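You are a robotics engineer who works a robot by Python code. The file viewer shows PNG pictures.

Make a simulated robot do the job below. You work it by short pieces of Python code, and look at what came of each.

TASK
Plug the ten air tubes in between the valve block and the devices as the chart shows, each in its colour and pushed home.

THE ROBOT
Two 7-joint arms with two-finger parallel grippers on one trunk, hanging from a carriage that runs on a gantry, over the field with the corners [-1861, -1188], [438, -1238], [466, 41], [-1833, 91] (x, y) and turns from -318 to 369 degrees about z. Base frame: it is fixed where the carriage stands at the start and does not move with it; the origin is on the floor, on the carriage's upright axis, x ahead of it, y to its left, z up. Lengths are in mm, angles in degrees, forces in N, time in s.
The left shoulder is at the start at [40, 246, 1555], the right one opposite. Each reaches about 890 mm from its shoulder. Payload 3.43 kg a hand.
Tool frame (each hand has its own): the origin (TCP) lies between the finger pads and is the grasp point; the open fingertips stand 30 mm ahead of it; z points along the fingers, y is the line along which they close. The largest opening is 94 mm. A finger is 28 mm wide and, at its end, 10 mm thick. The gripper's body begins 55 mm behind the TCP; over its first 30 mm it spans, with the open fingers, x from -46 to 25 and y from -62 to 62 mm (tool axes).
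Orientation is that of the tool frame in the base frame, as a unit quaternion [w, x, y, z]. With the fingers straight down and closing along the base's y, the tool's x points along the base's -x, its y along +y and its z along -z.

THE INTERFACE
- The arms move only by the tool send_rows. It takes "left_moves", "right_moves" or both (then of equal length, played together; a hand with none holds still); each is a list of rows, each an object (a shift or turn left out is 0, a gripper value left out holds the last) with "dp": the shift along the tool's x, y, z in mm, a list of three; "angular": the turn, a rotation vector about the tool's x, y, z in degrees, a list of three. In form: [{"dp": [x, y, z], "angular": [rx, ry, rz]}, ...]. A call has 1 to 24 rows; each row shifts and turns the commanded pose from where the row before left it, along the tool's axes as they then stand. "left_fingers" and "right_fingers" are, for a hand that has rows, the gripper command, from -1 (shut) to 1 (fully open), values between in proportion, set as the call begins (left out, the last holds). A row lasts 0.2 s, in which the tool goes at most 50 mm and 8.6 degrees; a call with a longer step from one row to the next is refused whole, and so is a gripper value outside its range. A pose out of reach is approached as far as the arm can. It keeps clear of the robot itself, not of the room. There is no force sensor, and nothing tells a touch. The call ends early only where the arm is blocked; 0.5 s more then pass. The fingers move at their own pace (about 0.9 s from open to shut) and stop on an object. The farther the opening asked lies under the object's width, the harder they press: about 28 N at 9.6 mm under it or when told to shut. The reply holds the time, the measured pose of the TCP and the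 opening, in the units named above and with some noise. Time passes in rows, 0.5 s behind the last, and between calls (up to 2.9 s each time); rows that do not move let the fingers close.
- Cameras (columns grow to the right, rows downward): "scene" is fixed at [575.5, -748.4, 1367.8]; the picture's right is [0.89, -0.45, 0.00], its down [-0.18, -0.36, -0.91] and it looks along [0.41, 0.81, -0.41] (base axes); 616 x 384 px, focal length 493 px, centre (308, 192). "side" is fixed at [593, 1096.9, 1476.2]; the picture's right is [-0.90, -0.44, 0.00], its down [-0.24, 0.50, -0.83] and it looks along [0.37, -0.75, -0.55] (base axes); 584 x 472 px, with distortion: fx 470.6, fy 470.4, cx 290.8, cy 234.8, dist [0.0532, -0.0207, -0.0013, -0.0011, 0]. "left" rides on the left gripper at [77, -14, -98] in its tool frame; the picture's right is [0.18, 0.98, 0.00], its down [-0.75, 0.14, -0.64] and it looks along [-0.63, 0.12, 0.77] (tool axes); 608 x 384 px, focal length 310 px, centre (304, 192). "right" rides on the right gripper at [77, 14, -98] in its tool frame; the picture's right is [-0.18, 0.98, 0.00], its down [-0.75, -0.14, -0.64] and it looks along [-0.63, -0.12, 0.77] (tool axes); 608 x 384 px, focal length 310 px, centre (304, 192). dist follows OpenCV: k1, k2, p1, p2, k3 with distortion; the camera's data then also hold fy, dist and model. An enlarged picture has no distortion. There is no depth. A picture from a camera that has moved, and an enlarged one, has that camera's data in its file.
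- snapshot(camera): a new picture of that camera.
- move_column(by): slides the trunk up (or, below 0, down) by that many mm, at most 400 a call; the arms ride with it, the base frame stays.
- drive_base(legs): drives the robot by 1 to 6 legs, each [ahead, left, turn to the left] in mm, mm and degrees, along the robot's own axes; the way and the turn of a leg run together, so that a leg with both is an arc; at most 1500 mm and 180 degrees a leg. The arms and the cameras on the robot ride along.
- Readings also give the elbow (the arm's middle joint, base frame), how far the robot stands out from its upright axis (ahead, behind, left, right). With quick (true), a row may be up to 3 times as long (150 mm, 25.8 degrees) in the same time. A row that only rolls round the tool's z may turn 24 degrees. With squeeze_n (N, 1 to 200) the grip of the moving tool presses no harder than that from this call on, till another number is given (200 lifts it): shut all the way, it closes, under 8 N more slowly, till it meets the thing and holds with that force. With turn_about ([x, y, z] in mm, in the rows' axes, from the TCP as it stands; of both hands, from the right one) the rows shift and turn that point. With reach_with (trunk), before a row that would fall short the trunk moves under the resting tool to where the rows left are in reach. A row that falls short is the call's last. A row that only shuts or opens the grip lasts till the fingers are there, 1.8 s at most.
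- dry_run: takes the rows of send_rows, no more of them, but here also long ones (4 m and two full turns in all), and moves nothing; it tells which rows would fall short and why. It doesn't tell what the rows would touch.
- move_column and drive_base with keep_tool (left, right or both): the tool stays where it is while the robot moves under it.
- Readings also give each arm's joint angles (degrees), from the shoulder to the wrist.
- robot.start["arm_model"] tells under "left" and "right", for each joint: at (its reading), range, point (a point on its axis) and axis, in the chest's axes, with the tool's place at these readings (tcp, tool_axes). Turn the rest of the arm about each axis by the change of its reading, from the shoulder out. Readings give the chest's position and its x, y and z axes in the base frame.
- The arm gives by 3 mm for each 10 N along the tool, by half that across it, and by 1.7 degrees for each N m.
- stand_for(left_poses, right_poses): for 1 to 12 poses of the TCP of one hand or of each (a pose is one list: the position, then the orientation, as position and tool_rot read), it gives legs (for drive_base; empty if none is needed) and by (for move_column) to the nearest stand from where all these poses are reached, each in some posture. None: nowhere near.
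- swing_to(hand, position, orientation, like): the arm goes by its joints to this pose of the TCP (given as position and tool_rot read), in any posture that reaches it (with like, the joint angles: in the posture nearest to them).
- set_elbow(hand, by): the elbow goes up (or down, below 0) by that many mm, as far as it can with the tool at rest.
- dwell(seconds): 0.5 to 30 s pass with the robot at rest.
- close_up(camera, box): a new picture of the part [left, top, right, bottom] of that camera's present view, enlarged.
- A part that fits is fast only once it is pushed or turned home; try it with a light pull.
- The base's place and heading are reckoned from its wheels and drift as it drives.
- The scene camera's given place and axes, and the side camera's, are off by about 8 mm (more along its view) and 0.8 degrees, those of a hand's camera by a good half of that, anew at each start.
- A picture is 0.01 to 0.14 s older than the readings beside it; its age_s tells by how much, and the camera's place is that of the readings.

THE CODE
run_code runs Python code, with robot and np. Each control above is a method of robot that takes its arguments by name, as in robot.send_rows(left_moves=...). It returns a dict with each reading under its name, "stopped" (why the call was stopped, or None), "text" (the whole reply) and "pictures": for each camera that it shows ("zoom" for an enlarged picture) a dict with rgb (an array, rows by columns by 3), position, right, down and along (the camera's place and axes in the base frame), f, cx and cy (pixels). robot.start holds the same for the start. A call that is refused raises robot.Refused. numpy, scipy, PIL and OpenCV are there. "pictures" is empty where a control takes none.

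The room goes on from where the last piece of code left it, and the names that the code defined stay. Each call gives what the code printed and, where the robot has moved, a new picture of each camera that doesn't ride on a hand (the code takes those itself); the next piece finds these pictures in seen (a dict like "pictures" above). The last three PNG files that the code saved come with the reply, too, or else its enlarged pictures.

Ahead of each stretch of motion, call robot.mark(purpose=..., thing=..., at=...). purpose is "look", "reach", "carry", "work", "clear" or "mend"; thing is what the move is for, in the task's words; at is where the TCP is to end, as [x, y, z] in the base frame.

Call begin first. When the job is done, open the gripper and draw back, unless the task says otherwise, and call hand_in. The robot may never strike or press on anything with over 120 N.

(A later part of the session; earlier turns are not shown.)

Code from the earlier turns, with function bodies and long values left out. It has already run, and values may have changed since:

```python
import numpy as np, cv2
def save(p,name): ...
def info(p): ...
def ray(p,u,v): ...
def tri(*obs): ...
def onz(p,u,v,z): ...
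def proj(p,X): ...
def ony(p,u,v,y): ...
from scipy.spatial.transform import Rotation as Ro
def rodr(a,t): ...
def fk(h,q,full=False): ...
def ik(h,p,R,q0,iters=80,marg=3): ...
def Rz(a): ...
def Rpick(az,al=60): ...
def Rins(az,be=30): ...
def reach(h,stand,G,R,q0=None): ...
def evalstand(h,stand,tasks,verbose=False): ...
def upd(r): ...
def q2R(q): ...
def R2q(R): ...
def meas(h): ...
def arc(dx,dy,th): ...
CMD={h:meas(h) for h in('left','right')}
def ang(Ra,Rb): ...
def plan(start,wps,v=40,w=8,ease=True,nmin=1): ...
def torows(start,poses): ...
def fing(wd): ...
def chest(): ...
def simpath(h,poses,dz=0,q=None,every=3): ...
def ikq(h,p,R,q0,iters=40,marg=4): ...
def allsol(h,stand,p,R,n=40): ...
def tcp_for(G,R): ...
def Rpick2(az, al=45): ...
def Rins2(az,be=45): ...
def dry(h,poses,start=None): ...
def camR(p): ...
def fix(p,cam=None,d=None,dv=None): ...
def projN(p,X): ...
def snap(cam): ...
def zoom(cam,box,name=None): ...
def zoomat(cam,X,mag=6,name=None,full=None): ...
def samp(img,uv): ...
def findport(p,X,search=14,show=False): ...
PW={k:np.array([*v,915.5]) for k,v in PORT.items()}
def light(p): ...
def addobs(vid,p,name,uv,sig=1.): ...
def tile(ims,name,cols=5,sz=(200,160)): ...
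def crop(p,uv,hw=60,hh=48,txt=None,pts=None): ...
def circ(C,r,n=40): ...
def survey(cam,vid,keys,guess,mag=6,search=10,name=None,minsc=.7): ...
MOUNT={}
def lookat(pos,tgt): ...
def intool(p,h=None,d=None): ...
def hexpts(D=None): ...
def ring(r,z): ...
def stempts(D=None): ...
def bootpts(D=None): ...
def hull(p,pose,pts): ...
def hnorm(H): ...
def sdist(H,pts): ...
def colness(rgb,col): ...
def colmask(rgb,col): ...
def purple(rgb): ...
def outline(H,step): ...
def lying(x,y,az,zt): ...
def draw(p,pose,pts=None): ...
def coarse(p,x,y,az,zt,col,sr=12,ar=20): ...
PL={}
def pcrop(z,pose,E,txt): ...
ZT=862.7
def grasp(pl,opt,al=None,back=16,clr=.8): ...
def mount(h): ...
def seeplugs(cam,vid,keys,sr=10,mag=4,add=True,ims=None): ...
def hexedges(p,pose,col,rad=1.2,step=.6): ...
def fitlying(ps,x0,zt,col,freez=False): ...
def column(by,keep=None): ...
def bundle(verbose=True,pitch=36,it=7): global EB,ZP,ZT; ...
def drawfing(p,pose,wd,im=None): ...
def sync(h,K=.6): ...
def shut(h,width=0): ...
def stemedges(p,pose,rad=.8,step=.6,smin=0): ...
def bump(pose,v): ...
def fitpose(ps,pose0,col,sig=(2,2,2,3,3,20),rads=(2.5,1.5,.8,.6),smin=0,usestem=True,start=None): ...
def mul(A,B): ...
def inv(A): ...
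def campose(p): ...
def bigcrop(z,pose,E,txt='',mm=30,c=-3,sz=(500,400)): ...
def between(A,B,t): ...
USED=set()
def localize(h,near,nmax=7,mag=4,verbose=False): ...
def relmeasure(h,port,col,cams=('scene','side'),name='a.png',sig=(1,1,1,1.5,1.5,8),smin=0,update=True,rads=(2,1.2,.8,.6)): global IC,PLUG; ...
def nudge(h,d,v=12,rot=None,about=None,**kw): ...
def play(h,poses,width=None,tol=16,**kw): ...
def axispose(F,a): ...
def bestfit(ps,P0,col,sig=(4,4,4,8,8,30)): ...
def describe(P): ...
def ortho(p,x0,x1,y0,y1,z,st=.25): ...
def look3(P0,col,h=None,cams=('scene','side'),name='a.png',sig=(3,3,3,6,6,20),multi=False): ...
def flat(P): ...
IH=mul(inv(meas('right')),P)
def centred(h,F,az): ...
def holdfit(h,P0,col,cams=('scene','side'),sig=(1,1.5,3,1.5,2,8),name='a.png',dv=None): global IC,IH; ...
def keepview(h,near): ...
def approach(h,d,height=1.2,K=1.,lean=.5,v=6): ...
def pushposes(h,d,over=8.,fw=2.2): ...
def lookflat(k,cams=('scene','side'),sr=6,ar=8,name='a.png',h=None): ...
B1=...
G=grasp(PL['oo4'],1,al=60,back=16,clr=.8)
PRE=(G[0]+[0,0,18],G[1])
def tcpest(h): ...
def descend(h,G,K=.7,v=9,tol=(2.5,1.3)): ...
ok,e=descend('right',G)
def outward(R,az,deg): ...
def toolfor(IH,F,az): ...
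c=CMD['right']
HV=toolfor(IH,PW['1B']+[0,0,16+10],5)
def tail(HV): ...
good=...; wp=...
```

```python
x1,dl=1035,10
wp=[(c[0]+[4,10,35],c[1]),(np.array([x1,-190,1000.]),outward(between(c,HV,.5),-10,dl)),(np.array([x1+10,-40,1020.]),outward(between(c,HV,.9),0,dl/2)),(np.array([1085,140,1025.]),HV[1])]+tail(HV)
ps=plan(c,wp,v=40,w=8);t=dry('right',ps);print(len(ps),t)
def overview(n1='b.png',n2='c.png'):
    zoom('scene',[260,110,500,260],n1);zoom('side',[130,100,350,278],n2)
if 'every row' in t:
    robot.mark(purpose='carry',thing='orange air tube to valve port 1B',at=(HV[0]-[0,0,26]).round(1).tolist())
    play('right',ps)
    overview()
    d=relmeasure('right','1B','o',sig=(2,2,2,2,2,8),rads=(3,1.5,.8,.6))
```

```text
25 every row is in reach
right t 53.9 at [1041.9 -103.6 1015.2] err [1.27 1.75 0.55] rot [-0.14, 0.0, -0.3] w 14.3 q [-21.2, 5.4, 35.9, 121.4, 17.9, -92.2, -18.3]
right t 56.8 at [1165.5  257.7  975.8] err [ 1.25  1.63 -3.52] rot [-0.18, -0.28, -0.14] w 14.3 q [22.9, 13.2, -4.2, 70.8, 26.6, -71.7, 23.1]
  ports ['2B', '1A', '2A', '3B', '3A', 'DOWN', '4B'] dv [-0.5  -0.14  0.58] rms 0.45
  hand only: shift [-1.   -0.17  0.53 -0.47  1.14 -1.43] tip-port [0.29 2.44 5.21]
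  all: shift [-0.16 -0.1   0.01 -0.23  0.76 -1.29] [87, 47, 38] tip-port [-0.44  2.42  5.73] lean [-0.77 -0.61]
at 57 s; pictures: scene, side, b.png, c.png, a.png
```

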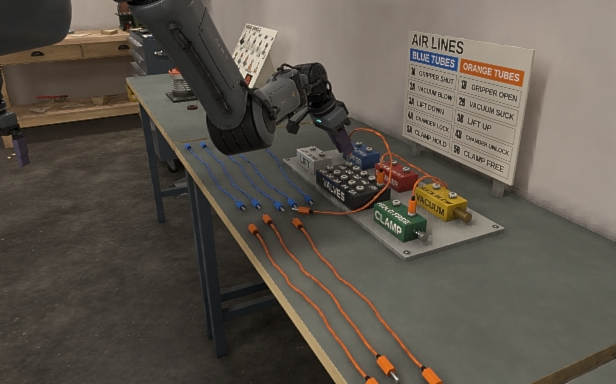

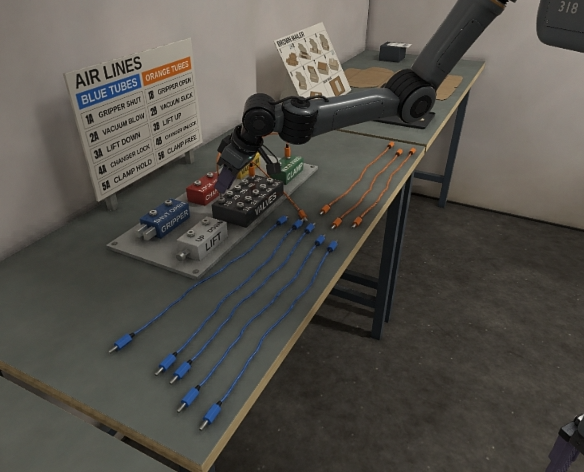

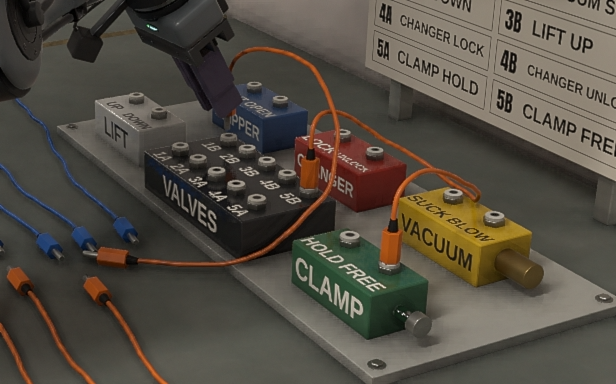

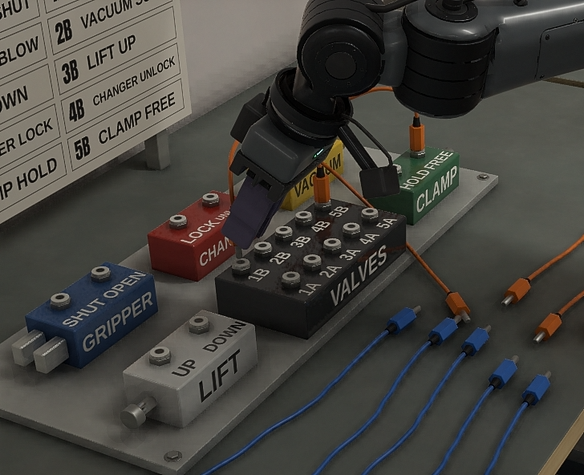

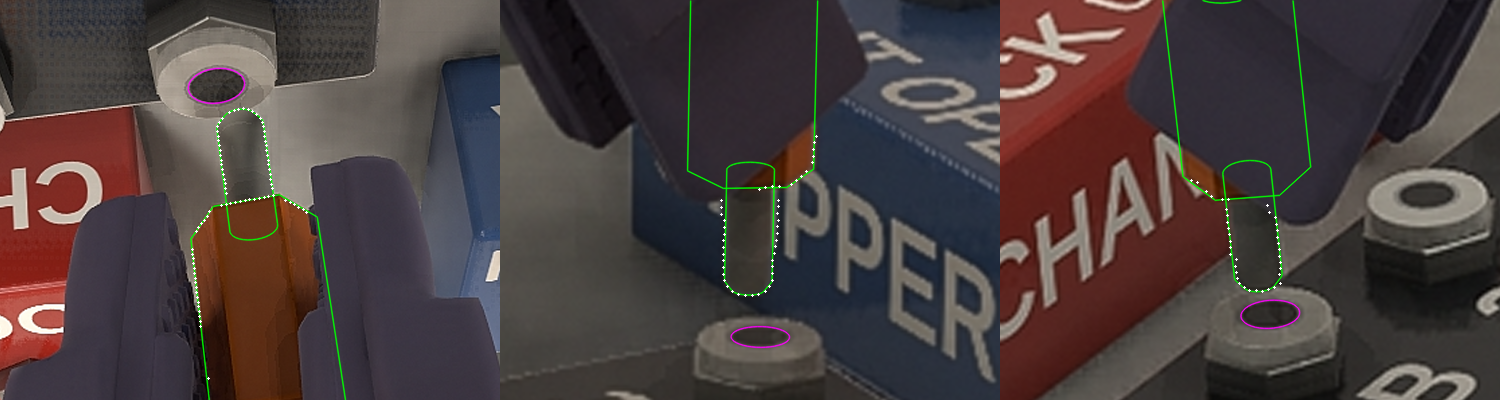

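```python
keepview('right',PW['1B'])
robot.mark(purpose='work',thing='push orange air tube into valve port 1B',at=(CMD['right'][0]+[0,-2.4,-22]).round(1).tolist())
approach('right',d,height=1.2,v=3)
d=relmeasure('right','1B','o')
```

```text
ports ['2B', '1A', '2A', '3B', '3A', 'DOWN', '4B', 'OPEN', 'UNLOCK'] dv [-0.42 -0.18  0.56] rms 0.46
right t 57.7 at [1166.6  254.1  973.3] err [ 2.26  0.73 -1.35] rot [-0.01, -0.02, -0.13] w 14.3 q [22.0, 13.0, -3.0, 71.3, 26.1, -70.7, 22.9]
  ports ['2B', '1A', '2A', '3B', '3A', 'DOWN', '4B'] dv [-1.13  0.81  0.08] rms 0.41
  hand only: shift [-0.63 -0.07  0.45 -0.36  0.74 -0.73] tip-port [ 1.04 -2.62  1.63]
  all: shift [-0.09 -0.    0.12 -0.17  0.51 -0.06] [85, 45, 41] tip-port [ 0.56 -2.63  1.96] lean [-1.08 -0.03]
at 58 s; pictures: scene, side, a.png
```

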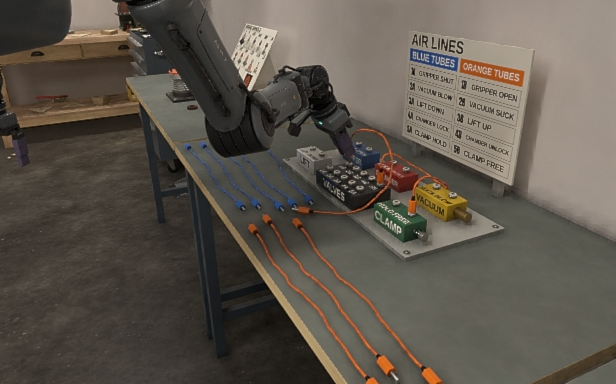

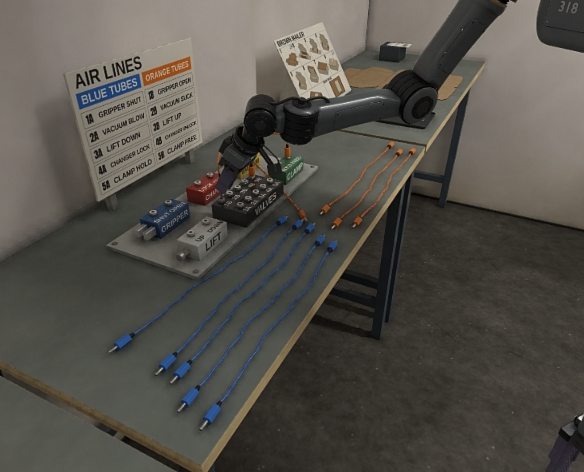

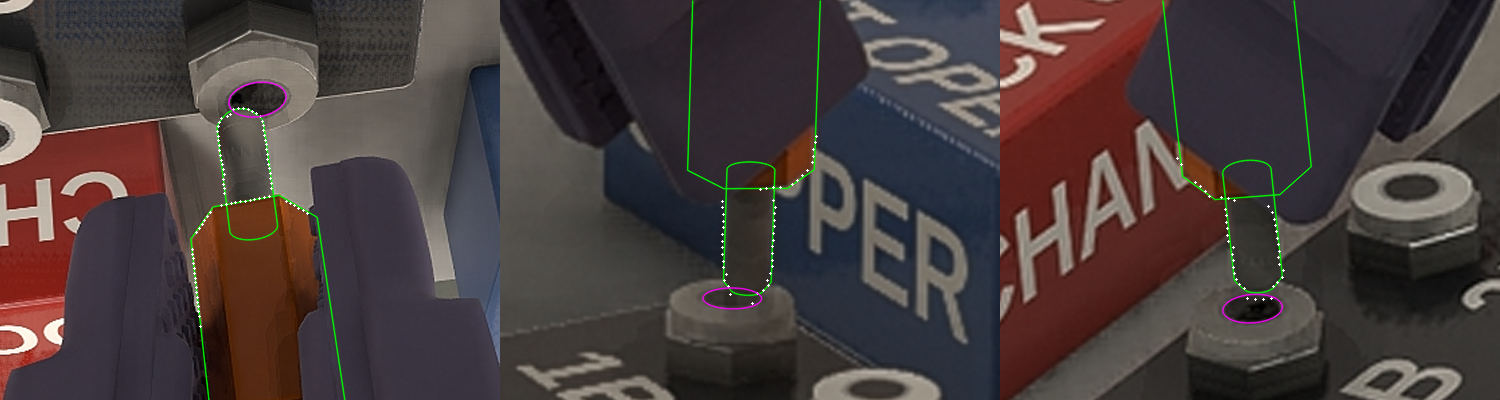

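```python
def approach(h,d,height=1.2,K=1.,lean=.5,v=6,rest=1):
    a=PLUG[1][:,2];rot=np.cross(a,[0,0,-1.])*lean;p,R=CMD[h];about=p+(PLUG[0]+16*a-meas(h)[0]);Q=Ro.from_rotvec(rot).as_matrix()
    T=(about+Q@(p-about)+[-K*d[0],-K*d[1],height-d[2]],Q@R)
    ps=plan(CMD[h],[T],v=v,nmin=2);return play(h,ps+[ps[-1]]*rest)
approach('right',d,height=1.0,K=.9,lean=0)
d=relmeasure('right','1B','o')
```

```text
right t 58.4 at [1164.2  256.4  972. ] err [ 0.37  0.67 -1.69] rot [-0.01, -0.02, -0.13] w 14.3 q [22.4, 12.9, -3.3, 70.9, 26.2, -70.8, 23.0]
  ports ['2B', '1A', '2A', '3B', '3A', 'DOWN', '4B'] dv [-0.32  0.18 -0.05] rms 0.53
  hand only: shift [-0.5  -0.05  0.32 -0.14  0.36 -0.44] tip-port [0.8  0.17 1.85]
  all: shift [ 0.06  0.02 -0.03  0.05 -0.06  0.01] [87, 46, 38] tip-port [0.36 0.16 2.21] lean [-1.07 -0.13]
at 58 s; pictures: scene, side, a.png
```

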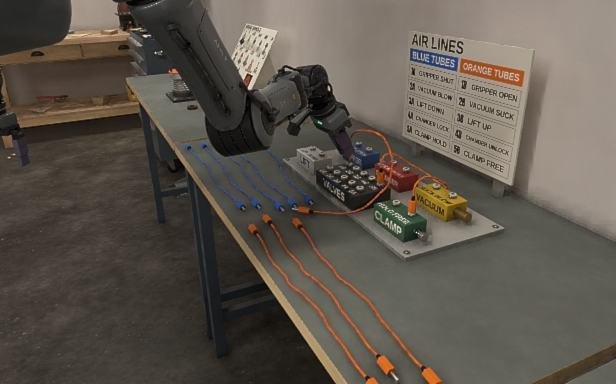

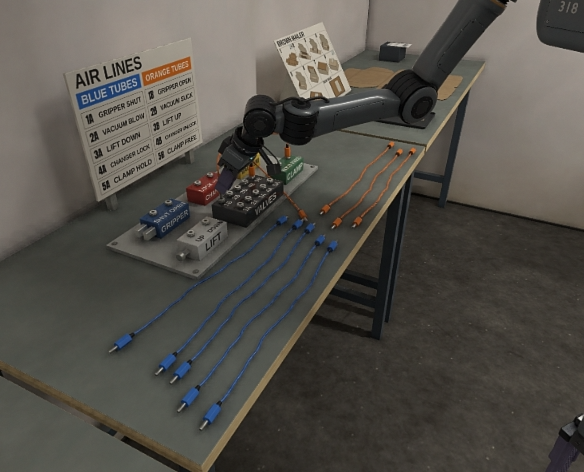

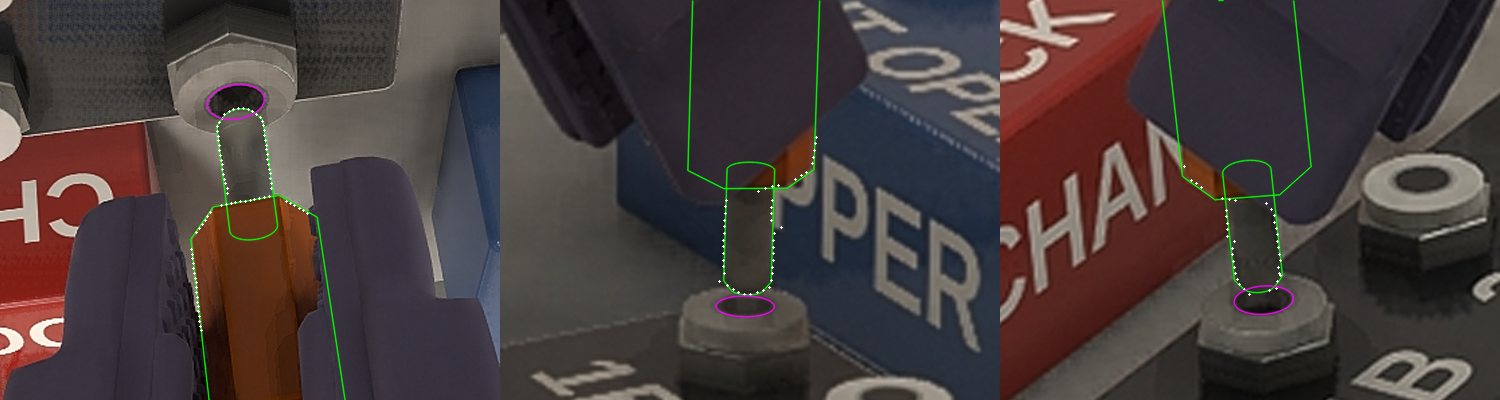

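```python
def pushhome(h,port,col,d,over=8.,cams=('scene','side')):
    p,R=CMD[h];lat=np.array([-d[0],-d[1],0])*.9;dn=np.array([0,0,-1.]);z0=tcpest(h)[2];tot=d[2]+16
    play(h,[(p+lat+dn*a,R) for a in np.linspace(0,d[2]+7,4)[1:]-[.8,.3,0]])
    went=z0-tcpest(h)[2];print('  entered: asked %.1f went %.1f'%(d[2]+7,went))
    if went<d[2]+7-3: print('RESISTS');return relmeasure(h,port,col,cams=cams,smin=8,update=False)
    d1=relmeasure(h,port,col,cams=cams,smin=10,update=False,sig=(1,1,2,1.5,1.5,8))
    if d1[2]>-4: print('NOT IN');return d1
    rem=16+d1[2];p=CMD[h][0]
    play(h,[(p+dn*a,R) for a in np.linspace(0,rem+over,6)[1:]])
    d2=relmeasure(h,port,col,cams=cams,smin=16,update=False,sig=(1,1,2,1.5,1.5,8))
    if d2[2]>-15.2: print('NOT HOME');return d2
    play(h,plan(CMD[h],[(p+dn*(rem-2.2),R)],v=7))
    d3=relmeasure(h,port,col,cams=cams,smin=16,update=False,sig=(1,1,2,1.5,1.5,8))
    if d3[2]<-15.2: USED.add(port);print('HOME',port)
    return d3
d=pushhome('right','1B','o',d)
za=fix(zoom('scene',[255,170,358,234],'b.png'));zb=fix(zoom('side',[255,165,352,244],'c.png'))
```

```text
right t 59.3 at [1164.5  255.3  966. ] err [ 0.99 -0.29  1.52] rot [-0.01, -0.13, -0.13] w 14.3 q [22.3, 12.5, -3.0, 69.8, 25.9, -69.5, 23.3]
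  entered: asked 9.2 went 6.6
  ports ['2B', '1A', '2A', '3B', '3A', 'DOWN', '4B'] dv [-0.58 -0.13 -0.84] rms 0.57
  hand only: shift [-0.64 -0.05  0.11 -0.1  -2.07 -0.3 ] tip-port [ 1.19  0.12 -5.21]
  all: shift [-0.18 -0.   -0.15  0.09 -2.13  0.05] [46, 11, 10] tip-port [ 0.75  0.08 -4.94] lean [ 1.12 -0.07]
right t 60.4 at [1166.8  257.1  954.6] err [3.29 1.51 9.18] rot [-0.04, -0.71, -0.39] w 14.3 q [22.4, 12.0, -3.2, 67.7, 26.0, -67.0, 23.9]
  ports ['2B', '1A', '2A', '3B', '3A', 'DOWN', '4B'] dv [-0.28 -0.22 -0.2 ] rms 0.75
  hand only: shift [ 0.27 -0.17 -0.17  1.02 -0.18 -1.09] tip-port [  1.01  -0.32 -16.23]
  all: shift [ 0.55 -0.13 -0.28  1.    0.06 -0.3 ] [51, 8, 7] tip-port [  0.66  -0.29 -16.11] lean [-0.35 -1.14]
right t 61.1 at [1167.   257.   954.8] err [ 3.49  1.41 -0.82] rot [-0.09, -0.24, -0.28] w 14.3 q [22.4, 12.0, -2.8, 67.9, 25.5, -67.5, 23.6]
  ports ['2B', '1A', '2A', '3B', '3A', 'DOWN', '4B'] dv [-0.88 -0.8  -0.09] rms 0.70
  hand only: shift [ 0.18 -0.11 -0.11  0.56 -0.07 -1.67] tip-port [  0.88  -0.22 -16.3 ]
  all: shift [ 0.5  -0.04 -0.28  0.41 -0.17 -1.2 ] [47, 8, 7] tip-port [  0.59  -0.13 -16.13] lean [-0.53 -0.61]
HOME 1B
at 61 s; pictures: scene, side, a.png, b.png, c.png
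```

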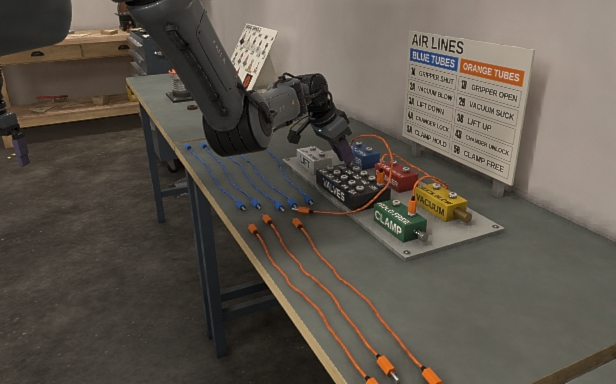

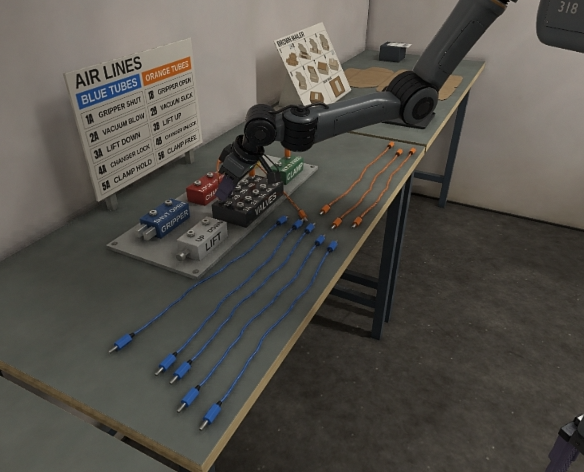

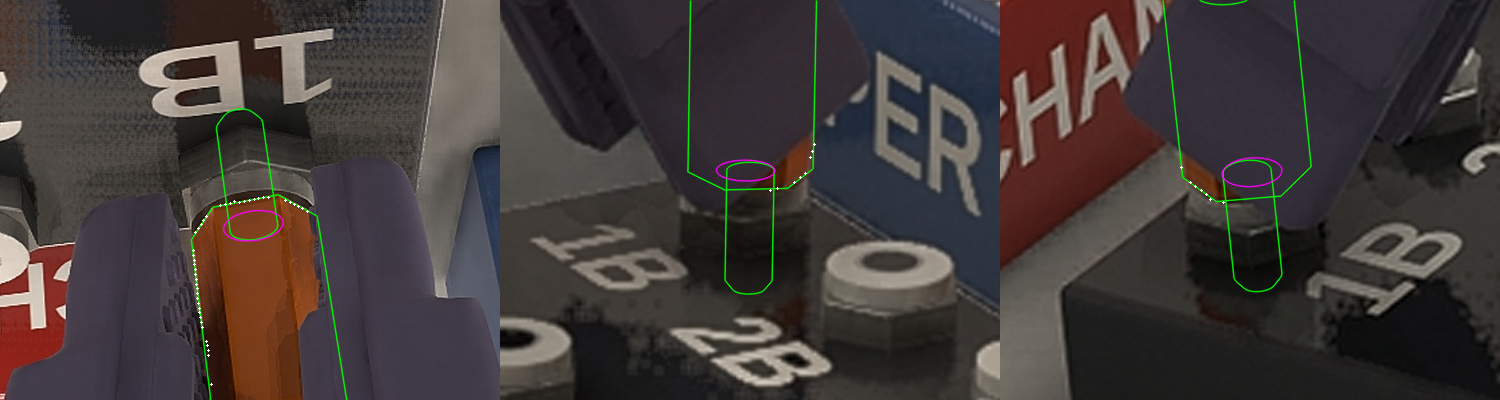

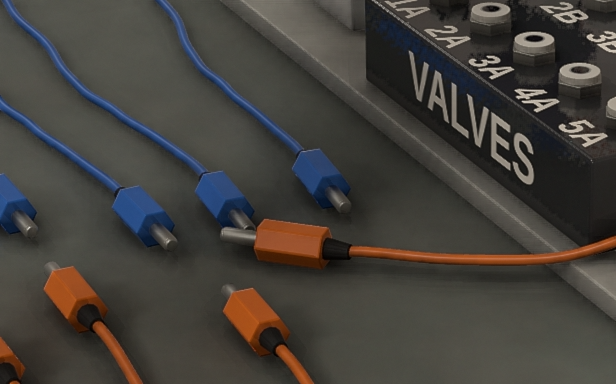

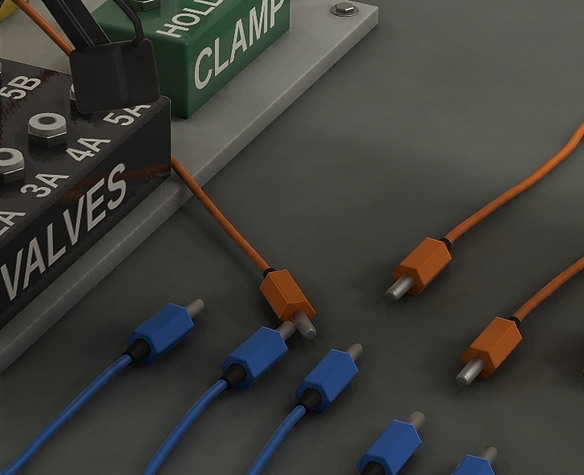

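```python
def fromends(za,ta,ba,zb,tb,bb,col,name='a.png'):
    tip=tri((za,*ta),(zb,*tb));back=tri((za,*ba),(zb,*bb));print(tip,back)
    a=tip[0]-back[0];a/=np.linalg.norm(a);P,sd,E=bestfit([za,zb],axispose(tip[0]-16*a,a),col);describe(P)
    tile([bigcrop(z,P,e,c=-10,mm=36)[0] for z,e in zip([za,zb],E)],name,2,(500,400));return P
P=fromends(za,(221,233),(350,251),zb,(311,333),(268,270),'o');PL['oi4']=flat(P)
for k in('bi4','bi5','bi3','oi3'): lookflat(k,name='b.png')
# top-down plan of obstacles and of the hand
BLOCKS={'valve':(1097,1207,94,281,908),'clamp':(1114,1172,-69,43,908),'lift':(1124,1182,332,444,908),'gripper':(1253,1311,298,410,908),'changer':(1250,1308,128,240,908),'vacuum':(1246,1304,-42,70,908),'plate':(1086,1345,-125,505,869)}
def handpts(h,wd):
    s=1 if h=='right' else -1;B=[]
    def box(x0,x1,y0,y1,z0,z1,n=4): B.append(np.array([[x,y,z] for x in np.linspace(x0,x1,n) for y in np.linspace(y0,y1,n) for z in np.linspace(z0,z1,n)]))
    for g in(-1,1): box(-14,14,g*wd/2,g*(wd/2+10),0,30);box(-15,15,g*wd/2,g*(wd/2+17),-55,0)
    box(-25,25,-50,50,-110,-55,6);box(-46,-25,-18,18,-100,-55);box(-36,36,-36,36,-200,-110)
    t,R=np.array([81,11*s,-93.]),MOUNT['right'][1]*(np.array([[s,1,1],[1,s,s],[s,1,1]]) if s<0 else 1)
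    B.append(t+np.array([[x,y,z] for x in(-14,0,14) for y in(-14,0,14) for z in(-26,-13,2)])@R.T)
    return B
PARTS=['tip-','finger-','tip+','finger+','body','box','wrist','camera']
def clearance(h,T,wd,skip=()):
    out=[]
    for nm,b in zip(PARTS,handpts(h,wd)):
        X=T[0]+b@T[1].T;best=(X[:,2].min()-ZT,'table')if nm[:3]!='tip' else(99,'')
        for k,(x0,x1,y0,y1,z) in BLOCKS.items():
            dd=np.c_[np.maximum(x0-X[:,0],X[:,0]-x1),np.maximum(y0-X[:,1],X[:,1]-y1),X[:,2]-z];dd=np.linalg.norm(np.maximum(dd,0),axis=1)+np.minimum(dd.max(1),0)
            best=min(best,(dd.min(),k))
        for k in USED:
            if k in skip: continue
            dd=np.c_[np.linalg.norm(X[:,:2]-PW[k][:2],axis=1)-np.where(X[:,2]>ZP+26,4.5,8),X[:,2]-ZP-36];dd=np.linalg.norm(np.maximum(dd,0),axis=1)+np.minimum(dd.max(1),0)
            best=min(best,(dd.min(),k))
        for k,v in PL.items():
            if k in skip or k in GONE: continue
            F,Rp=lying(*v,ZT);L=(X-F)@Rp;s=np.clip(L[:,2],-36,16);r=np.where((s>0)|(s<-26),3.5,8);dd=np.linalg.norm(L-np.c_[0*s,0*s,s],axis=1)-r
            best=min(best,(dd.min(),k))
        out.append('%s %.0f %s'%(nm,*best))
    return '; '.join(out)
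GONE={'oo5','oi5','oo4'}
for da in(0,-15,-25):
  for al in(47,40):
    G=grasp(PL['oi4']+[0,0,da],2,al=al,back=18,clr=.8);print(da,al,clearance('right',G,24,skip=('oi4',)))
```

```text
(array([988.53, 183.72, 867.39]), [0.2730621270907455, 0.273062127090831]) (array([1025.18,  146.19,  867.63]), [0.7610991394338527, 0.7610991394339395])
front [999.94 172.29 866.7 ] h 7.0 az 133.7 pitch 0.4 roll 0.8
  scene [1000.99  196.55  -94.91] 0.75
  side [1000.99  196.55  -94.91] 0.8
bi4 [1000.78  196.96  -95.84  859.6 ] moved [-4.21  0.41 -4.93] 0.54
  scene [1042.91  197.15  -97.71] 0.82
  side [1042.91  197.15  -97.71] 0.83
bi5 [1042.88  197.28  -97.85  859.67] moved [-0.02  0.14 -0.14] 0.46
  scene [968.26 200.14 -91.41] 0.86
  side [968.26 200.14 -91.41] 0.82
bi3 [968.36 200.16 -91.34 859.65] moved [0.11 0.02 0.07] 0.37
  scene [970.2  125.67  86.19] 0.87
  side [970.2  125.67  86.19] 0.82
oi3 [970.19 125.62  86.22 859.71] moved [-0.01 -0.05  0.03] 0.29
0 47 tip- 11 bi5; finger- 21 table; tip+ 18 oi3; finger+ 21 table; body 2 valve; box 61 valve; wrist 32 valve; camera -4 clamp
0 40 tip- 10 bi4; finger- 21 bi5; tip+ 17 oi3; finger+ 23 table; body 12 valve; box 69 valve; wrist 46 valve; camera -1 clamp
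-15 47 tip- 14 bi4; finger- 21 table; tip+ 14 oi3; finger+ 20 oi3; body 11 valve; box 68 valve; wrist 39 valve; camera 12 plate
-15 40 tip- 12 bi4; finger- 23 table; tip+ 15 oi3; finger+ 23 table; body 18 valve; box 74 valve; wrist 48 valve; camera 30 plate
-25 47 tip- 15 bi4; finger- 21 table; tip+ 12 oi3; finger+ 13 oi3; body 21 valve; box 74 valve; wrist 50 clamp; camera 20 table
-25 40 tip- 13 bi4; finger- 23 table; tip+ 12 oi3; finger+ 18 oi3; body 26 valve; box 79 valve; wrist 58 valve; camera 36 table
at 61 s; pictures: a.png, b.png
```

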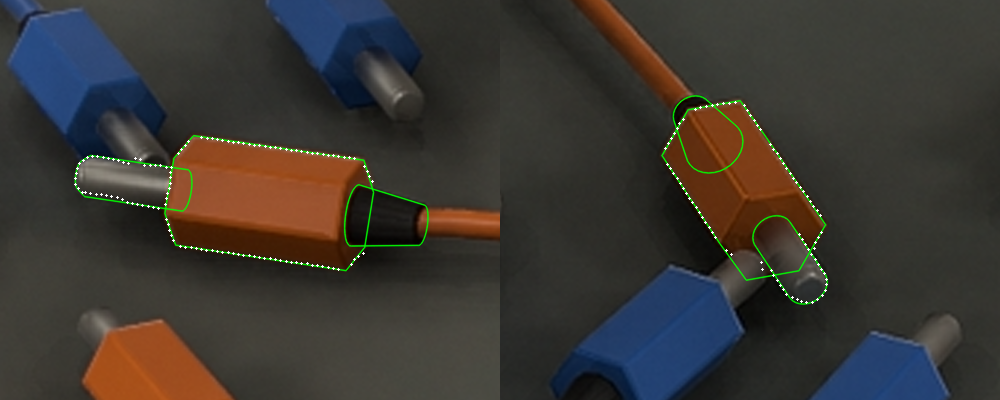

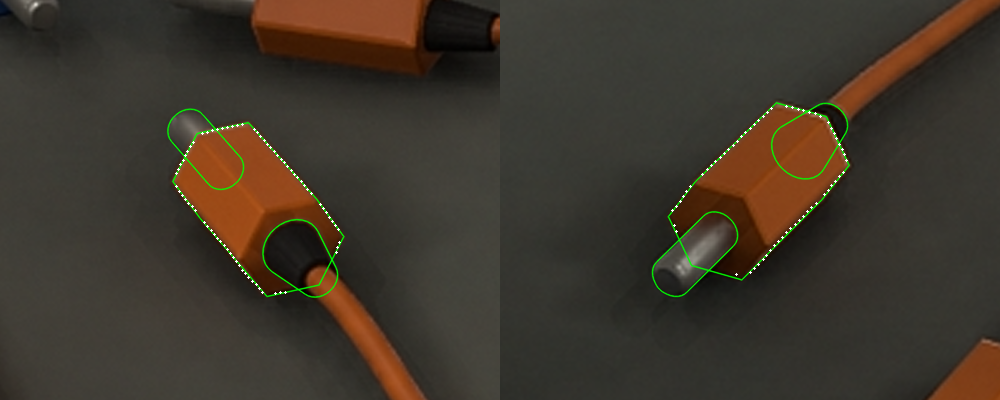

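```python
def grasp_off(pl,opt,da,al,back,clr=.8,side=0):
    F,Rp=lying(*pl,ZT);C=F-back*Rp[:,2];az=pl[2]+da;a=np.array([np.cos(np.radians(az)),np.sin(np.radians(az)),0]);F2=C+back*a+side*np.array([-a[1],a[0],0])
    return grasp(np.array([F2[0],F2[1],az]),opt,al=al,back=back,clr=clr)
G=grasp_off(PL['oi4'],2,-14,43,19,side=1.5);print(G[0],clearance('right',G,32,skip=('oi4',)))
c=CMD['right'];B1=(c[0]-c[1][:,2]*45+[0,0,12],c[1]);PRE=(G[0]+[0,0,18],G[1])
wp=[B1,(np.array([1060,205,1015.]),between(c,G,.55)),(G[0]+[0,3,65],between(c,G,.97)),PRE]
ps=plan(c,wp,v=36,w=8);print(len(ps),dry('right',ps+plan(PRE,[G])));simpath('right',ps+[G])
for T in ps[1::2]: print(clearance('right',T,32,skip=('oi4','1B')))
```

```text
[1016.82  148.93  892.  ] tip- 7 bi5; finger- 22 table; tip+ 14 oi3; finger+ 20 oi3; body 12 valve; box 69 valve; wrist 43 valve; camera 21 plate
18 every row is in reach
0 0.0 [ 21.  13.  -4.  74.  27. -72.  24.] [ 818.  -12. 1139.]
3 0.0 [ 11.  10.   5.  92.  14. -75.  14.] [ 773.  -43. 1115.]
6 0.0 [  9.  -6.  31. 100. -24. -73.   1.] [ 702.   -9. 1106.]
9 0.0 [ 30. -20.  72.  98. -68. -87. -16.] [ 704.  106. 1156.]
12 0.0 [  50.  -20.  103.   95.  -65. -108.  -61.] [ 748.  166. 1219.]
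15 0.0 [  36.  -17.   83.   89.  -22. -112. -109.] [ 732.  119. 1170.]
18 0.0 [  33.  -11.   85.   74.  -29. -104. -109.] [ 751.   85. 1153.]
tip- 66 valve; finger- 91 valve; tip+ 66 valve; finger+ 92 valve; body 134 valve; box 159 valve; wrist 180 valve; camera 147 valve
tip- 69 valve; finger- 94 valve; tip+ 71 valve; finger+ 96 valve; body 135 valve; box 162 valve; wrist 183 valve; camera 156 valve
tip- 71 valve; finger- 95 valve; tip+ 74 valve; finger+ 100 valve; body 135 valve; box 164 valve; wrist 183 valve; camera 158 valve
tip- 72 valve; finger- 96 valve; tip+ 81 valve; finger+ 107 valve; body 130 5B; box 165 valve; wrist 178 5B; camera 153 valve
tip- 74 valve; finger- 96 valve; tip+ 92 valve; finger+ 114 valve; body 126 5B; box 166 valve; wrist 170 5B; camera 142 valve
tip- 73 valve; finger- 92 valve; tip+ 99 ; finger+ 117 valve; body 119 5B; box 161 valve; wrist 158 5B; camera 128 valve
tip- 69 valve; finger- 79 valve; tip+ 88 bi4; finger+ 112 valve; body 104 valve; box 146 valve; wrist 140 5B; camera 106 clamp
tip- 58 bi5; finger- 61 valve; tip+ 61 oi3; finger+ 82 oi3; body 75 valve; box 122 valve; wrist 109 valve; camera 63 clamp
tip- 14 bi5; finger- 38 valve; tip+ 18 oi3; finger+ 33 oi3; body 27 valve; box 81 valve; wrist 60 valve; camera 24 clamp
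at 61 s; pictures: scene, side
```

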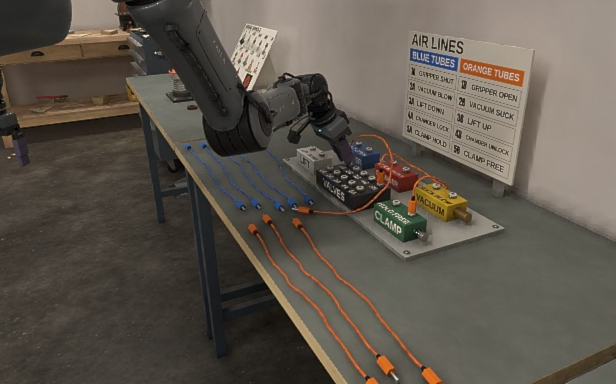

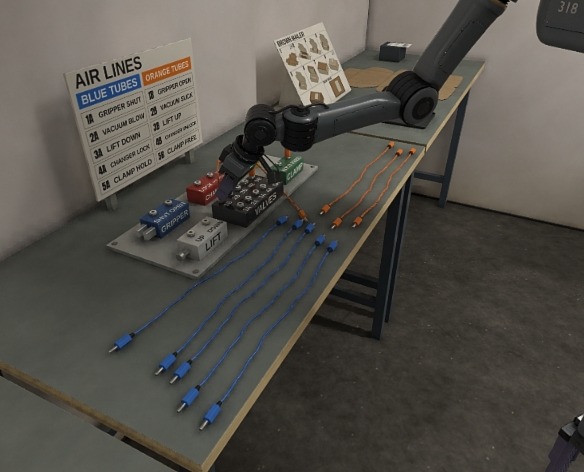

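```python
def IHnom(G,back,opt=2):
    a=G[1][:,2].copy();a[2]=0;a/=np.linalg.norm(a);C=G[0]+G[1]@np.array([14 if opt==2 else -14,0,30.]);F=C+back*a;F[2]=ZT+6.9
    return mul(inv(G),axispose(F,a))
IHn=IHnom(G,19);HVo=toolfor(IHn,PW['OPEN']+[0,0,16+10+115],5);print(HVo[0])
def carry2(c,HV,mid):
    return [(c[0]+[0,0,50],c[1]),(np.array(mid,float),between(c,HV,.5)),HV]
for mid in([(np.array([1060,205,1015.]),between(c,G,.55))],[(np.array([1075,215,1010.]),Rpick2(55,50)),(np.array([1030,165,990.]),Rpick2(95,52))],[(np.array([1085,200,1010.]),Rpick2(50,56)),(np.array([1040,150,990.]),Rpick2(90,56))]):
    wp=[B1]+mid+[(G[0]+[0,0,55],G[1]),PRE];ps=plan(c,wp,v=36,w=8);p2=plan(G,carry2(G,HVo,[1100,200,1080]),v=38,w=8)
    print(len(ps),len(p2),dry('right',ps+[G]+p2));q=simpath('right',ps+[G]+p2,every=4)
```

```text
[1264.63  324.52 1088.2 ]
18 16 every row is in reach
0 0.0 [ 21.  13.  -4.  74.  27. -72.  24.] [ 818.  -12. 1139.]
4 0.0 [  9.   5.  13.  96.   3. -73.   9.] [ 744.  -40. 1108.]
8 0.0 [ 20. -16.  57.  99. -57. -79.  -6.] [ 693.   61. 1129.]
12 0.0 [  49.  -20.  101.   95.  -62. -108.  -65.] [ 746.  164. 1216.]
16 0.0 [  34.  -14.   83.   81.  -24. -109. -112.] [ 743.  101. 1160.]
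20 0.0 [  34.  -16.   80.   87.  -22. -112. -113.] [ 734.  108. 1163.]
24 0.0 [  22.  -10.   43.  101.   -6. -111. -121.] [ 728.   57. 1132.]
28 0.0 [  21.    6.   22.   94.  -21.  -99. -109.] [ 797.    5. 1134.]
32 0.0 [ 37.  32. -20.  71. -26. -75. -91.] [ 925.  -27. 1221.]
34 0.0 [ 50.  34. -43.  56. -20. -63. -90.] [ 952.    3. 1269.]
19 16 every row is in reach
0 0.0 [ 21.  13.  -4.  74.  27. -72.  24.] [ 818.  -12. 1139.]
4 0.0 [  5.   9.   7.  97.   7. -66.  15.] [ 751.  -69. 1107.]
8 0.0 [ -6.  12.  21. 103. -37. -43.  23.] [ 730. -136. 1106.]
12 0.0 [-12.  35.  16.  96. -57. -12.  28.] [ 812. -224. 1163.]
16 0.0 [  4.  56. -16.  81. -60.  10.  16.] [ 915. -215. 1243.]
20 0.0 [ 14.  58. -36.  75. -52.  17.  15.] [ 934. -194. 1255.]
24 0.0 [ 32.  69. -46.  95. -62.  -1.  20.] [ 972. -195. 1330.]
28 0.0 [ 61.  62. -65.  89. -75. -21.   9.] [ 997. -120. 1356.]
32 0.0 [ 71.  47. -79.  70. -66. -40. -17.] [ 996.  -29. 1362.]
35 0.0 [ 71.  37. -83.  50. -44. -46. -47.] [ 977.   31. 1348.]
20 16 every row is in reach
0 0.0 [ 21.  13.  -4.  74.  27. -72.  24.] [ 818.  -12. 1139.]
4 0.0 [  4.  11.   5.  97.   9. -63.  18.] [ 755.  -81. 1108.]
8 0.0 [-12.  17.  16. 104. -24. -35.  25.] [ 733. -177. 1116.]
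12 0.0 [-18.  36.  17.  97. -48.  -6.  29.] [ 801. -250. 1172.]
16 0.0 [ -4.  56. -10.  86. -54.  10.  22.] [ 902. -236. 1242.]
20 0.0 [ 16.  55. -38.  69. -51.  18.  12.] [ 931. -181. 1243.]
24 0.0 [ 26.  70. -44.  93. -56.   5.  22.] [ 964. -206. 1322.]
28 0.0 [ 56.  64. -61.  92. -74. -16.  13.] [ 993. -140. 1352.]
32 0.0 [ 71.  51. -78.  76. -70. -35.  -8.] [1000.  -53. 1365.]
36 0.0 [ 72.  37. -83.  50. -44. -46. -47.] [ 977.   31. 1349.]
at 61 s; pictures: scene, side
```

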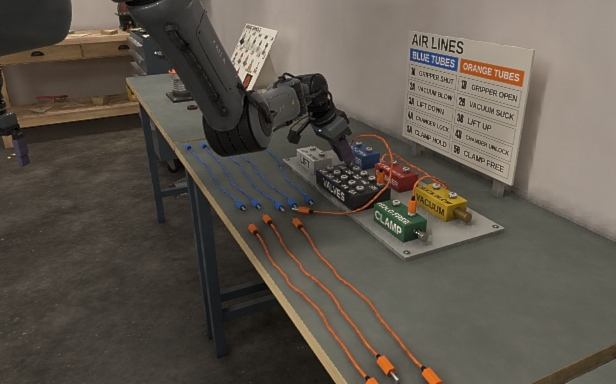

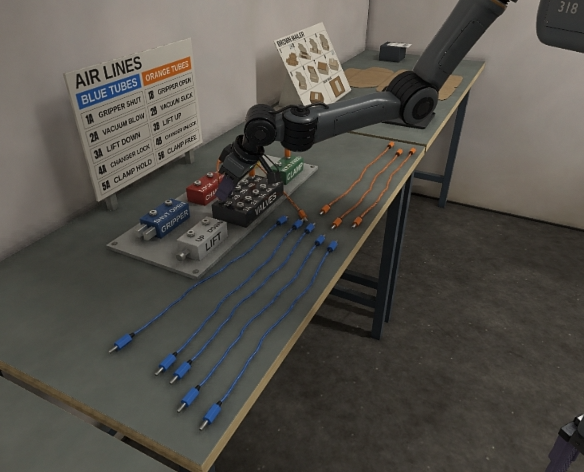

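```python
wp=[B1,(np.array([1075,215,1010.]),Rpick2(55,50)),(np.array([1030,165,990.]),Rpick2(95,50)),(G[0]+[0,0,55],G[1]),PRE];ps=plan(c,wp,v=36,w=8)
robot.mark(purpose='clear',thing='orange plug in 1B',at=B1[0].round(1).tolist())
shut('right',26)
robot.mark(purpose='reach',thing='second orange air tube, other plug',at=G[0].round(1).tolist())
p1=ps[:3];play('right',ps,width=32) if False else None
play('right',ps+[ps[-1]],width=32)
P=look3(lying(*PL['oi4'],ZT),'o','right',cams=('scene','side'))
overview()
```

```text
grip 61.9 25.5 [ 0.89  2.51 -0.02]
right t 66.1 at [1016.8  149.2  909. ] err [-0.02  0.27 -1.  ] rot [0.2, 0.21, -0.12] w 31.4 q [7.5, 41.9, -3.7, 66.3, -74.2, -2.2, -2.0]
front [999.99 172.31 866.67] h 7.0 az 133.6 pitch 0.3 roll 0.9
  hand camera sees it off by [-0.12  1.7  -0.38]
at 66 s; pictures: scene, side, a.png, b.png, c.png
```

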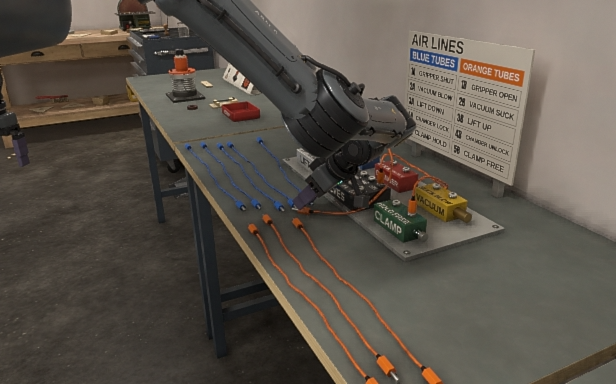

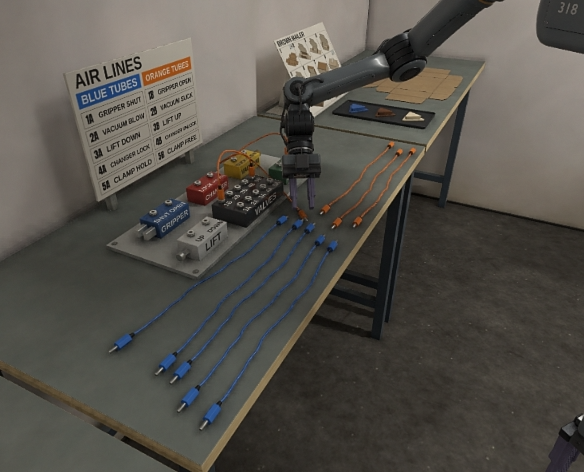

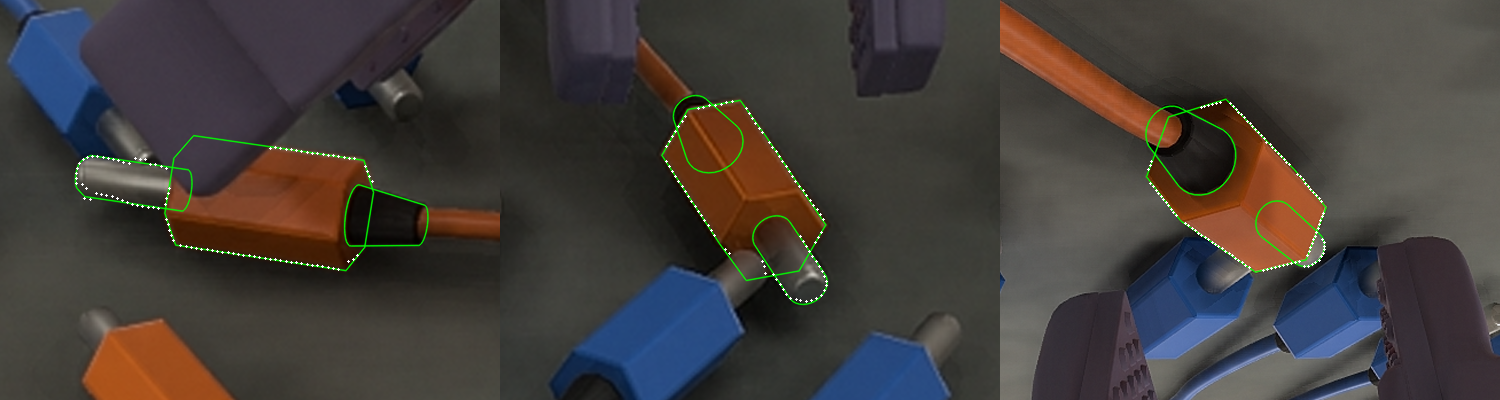

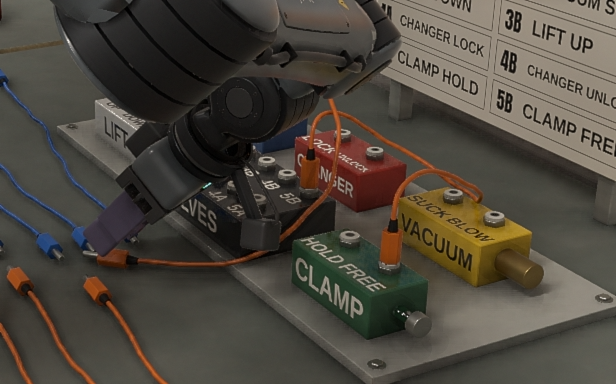

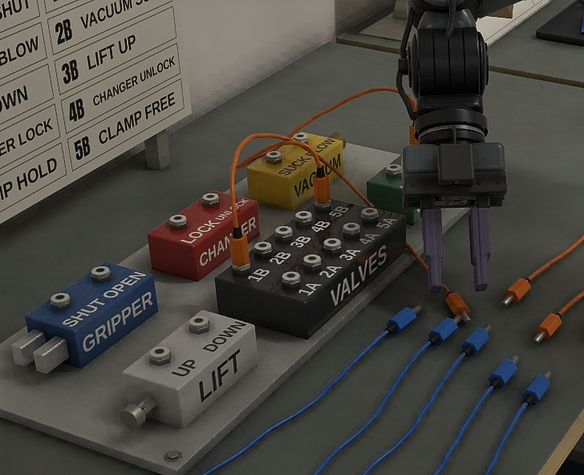

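```python
ok,e=descend('right',G)
if ok:
    shut('right')
    a=G[1][:,2].copy();a[2]=0;a/=np.linalg.norm(a)
    P=holdfit('right',centred('right',mul(meas('right'),IHn)[0],PL['oi4'][2]-14),'o',cams=('scene','side'),sig=(1,2,3,3,2,10))
```

```text
right t 66.9 at [1016.7  149.2  891.8] err [-0.12  0.27 -0.2 ] rot [0.11, 0.14, -0.23] w 31.4 q [8.9, 41.0, -5.6, 61.9, -72.7, -1.6, -5.2]
  off: along 0.2 side -0.4 up -0.2
grip 67.7 14.4 [-0.12  0.37 -0.1 ]
front [1002.84  174.19  866.74] h 7.0 az 119.9 pitch 0.5 roll -2.6
  hand view off by [-0.28  0.3  -1.36  0.19 -0.83  3.34]
  in tool [-3.56 -0.2  37.84] [-0.74  0.01  0.68] -47.312229387681825
at 68 s; pictures: scene, side, a.png
```

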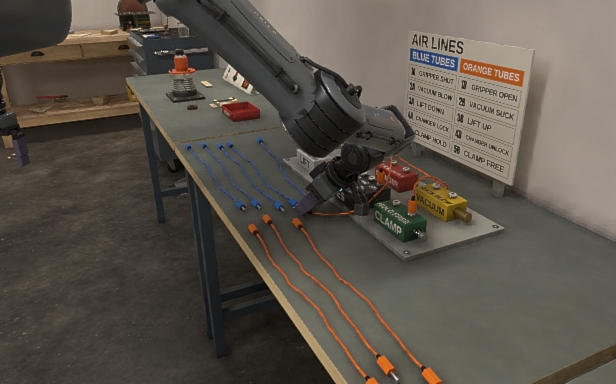

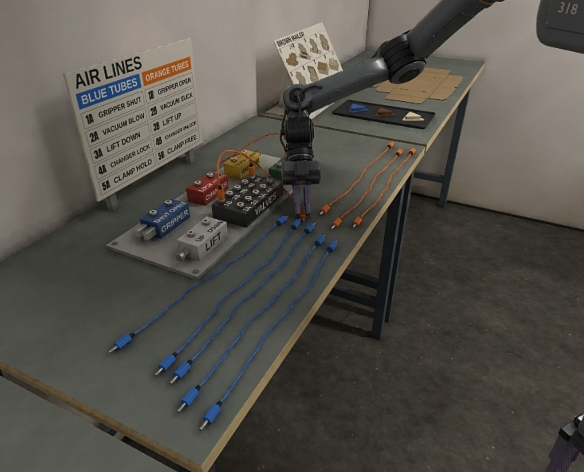

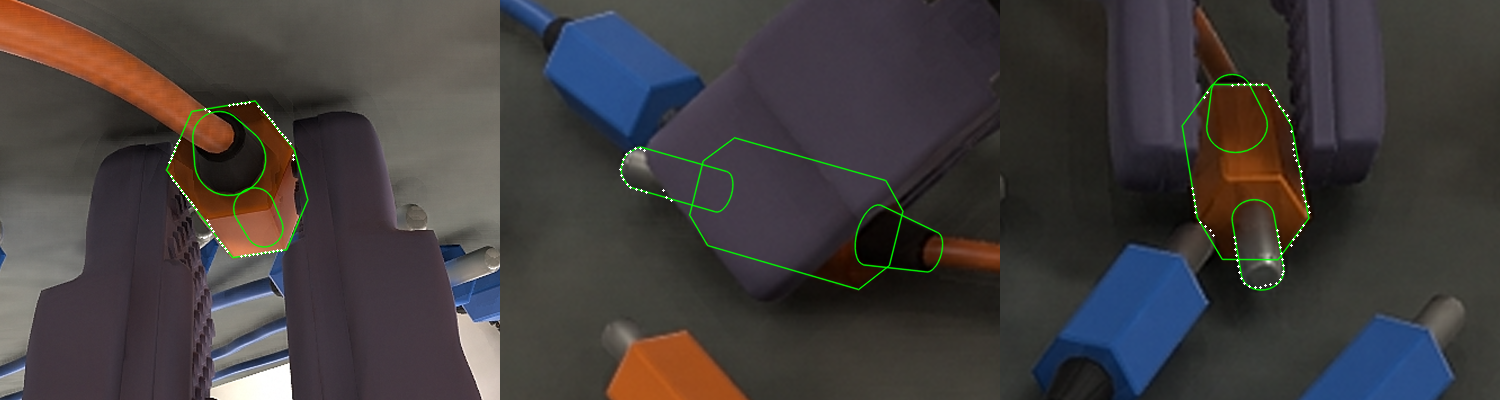

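```python
GONE.add('oi4')
c=CMD['right'];HV=toolfor(IH,PW['OPEN']+[0,0,16+10],5);HVo=(HV[0]+[0,0,115],HV[1])
ps=plan(c,[(c[0]+[0,0,50],c[1]),(np.array([1085,185,1075.]),between(c,HVo,.5)),HVo],v=38,w=8);t=dry('right',ps);print(len(ps),t)
if 'every row' in t:
    robot.mark(purpose='carry',thing='orange air tube from 1B to GRIPPER OPEN',at=(HV[0]-[0,0,26]).round(1).tolist())
    k=11;play('right',ps[:k]);rest=ps[k:];overview();save(snap('right'),'a.png')
```

```text
16 every row is in reach
right t 70.4 at [1140.3  223.8 1080.7] err [ 3.2   1.94 -1.6 ] rot [0.12, 0.28, -0.18] w 14.4 q [58.3, 54.9, -60.9, 83.9, -76.9, -38.1, -2.9]
at 71 s; pictures: scene, side, b.png, c.png, a.png
```

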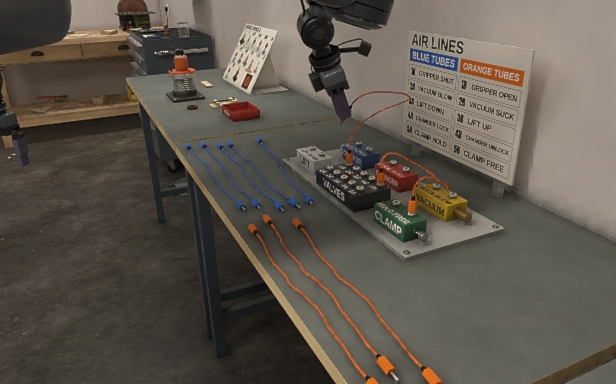

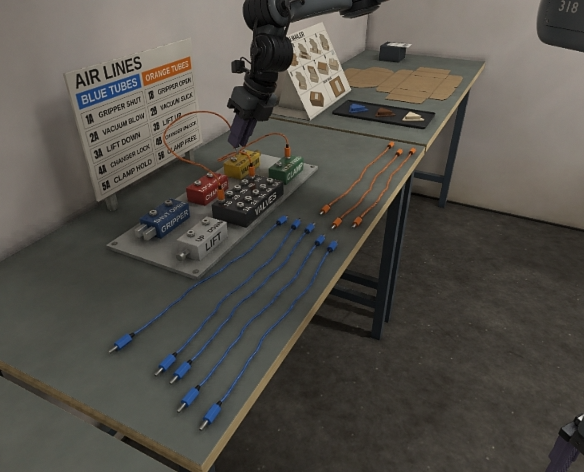

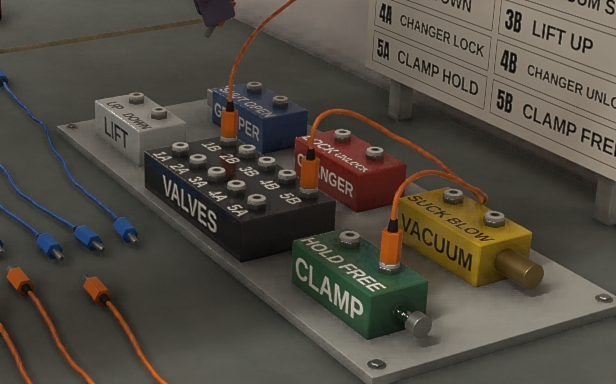

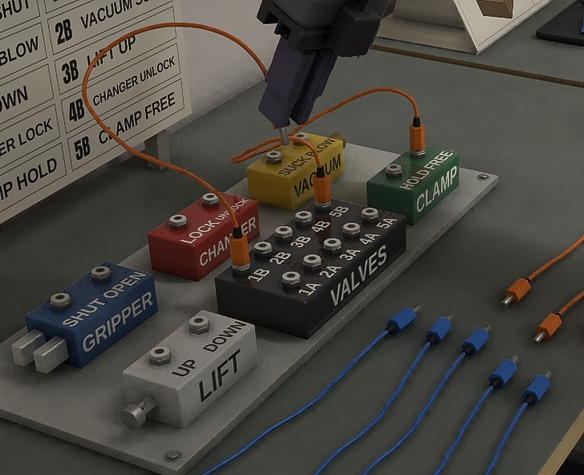

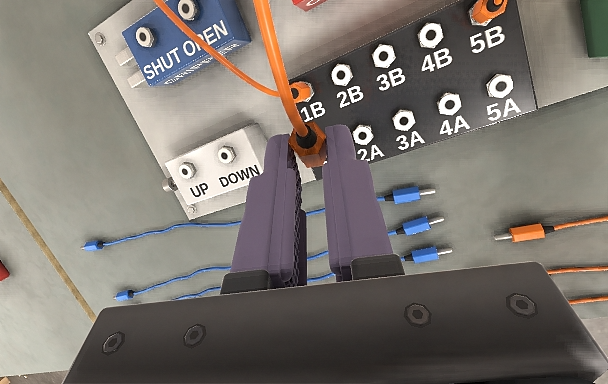

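```python
keepview('right',PW['2B'])
play('right',rest)
column(-105)
overview()
d=relmeasure('right','OPEN','o',sig=(2,2,2,2,2,8),rads=(3,1.5,.8,.6))
```

```text
ports ['2B', '3B', '2A', '3A', '4B', '4A', '5A', 'DOWN', 'SHUT'] dv [ 0.54  0.15 -0.24] rms 0.29
right t 72.5 at [1267.7  326.3 1087.1] err [ 3.08  1.85 -0.15] rot [-0.11, 0.23, -0.37] w 14.4 q [70.5, 35.6, -80.5, 47.7, -43.0, -47.0, -50.0]
column 74.3 [449.1, 35.1, 1330.2] {'left': array([2.4, 0.2, 0.6]), 'right': array([5.48, 2.55, 1.45])} [71.5, 35.6, -82.2, 47.7, -43.8, -46.1, -48.4] [16.0, 6.1, 22.1, 80.8, -4.1, -97.9, -18.8]
  ports ['SHUT', 'LOCK'] dv [0.49 0.69 0.43] rms 0.07
  hand only: shift [-0.22  0.03  0.37  0.22 -0.18 -0.17] tip-port [ 3.2   1.31 19.94]
  all: shift [-0.09  0.46  0.93 -0.65  0.69  0.53] [38, 31, 35] tip-port [ 2.78  1.96 19.37] lean [-0.37  0.14]
at 75 s; pictures: scene, side, b.png, c.png, a.png
```

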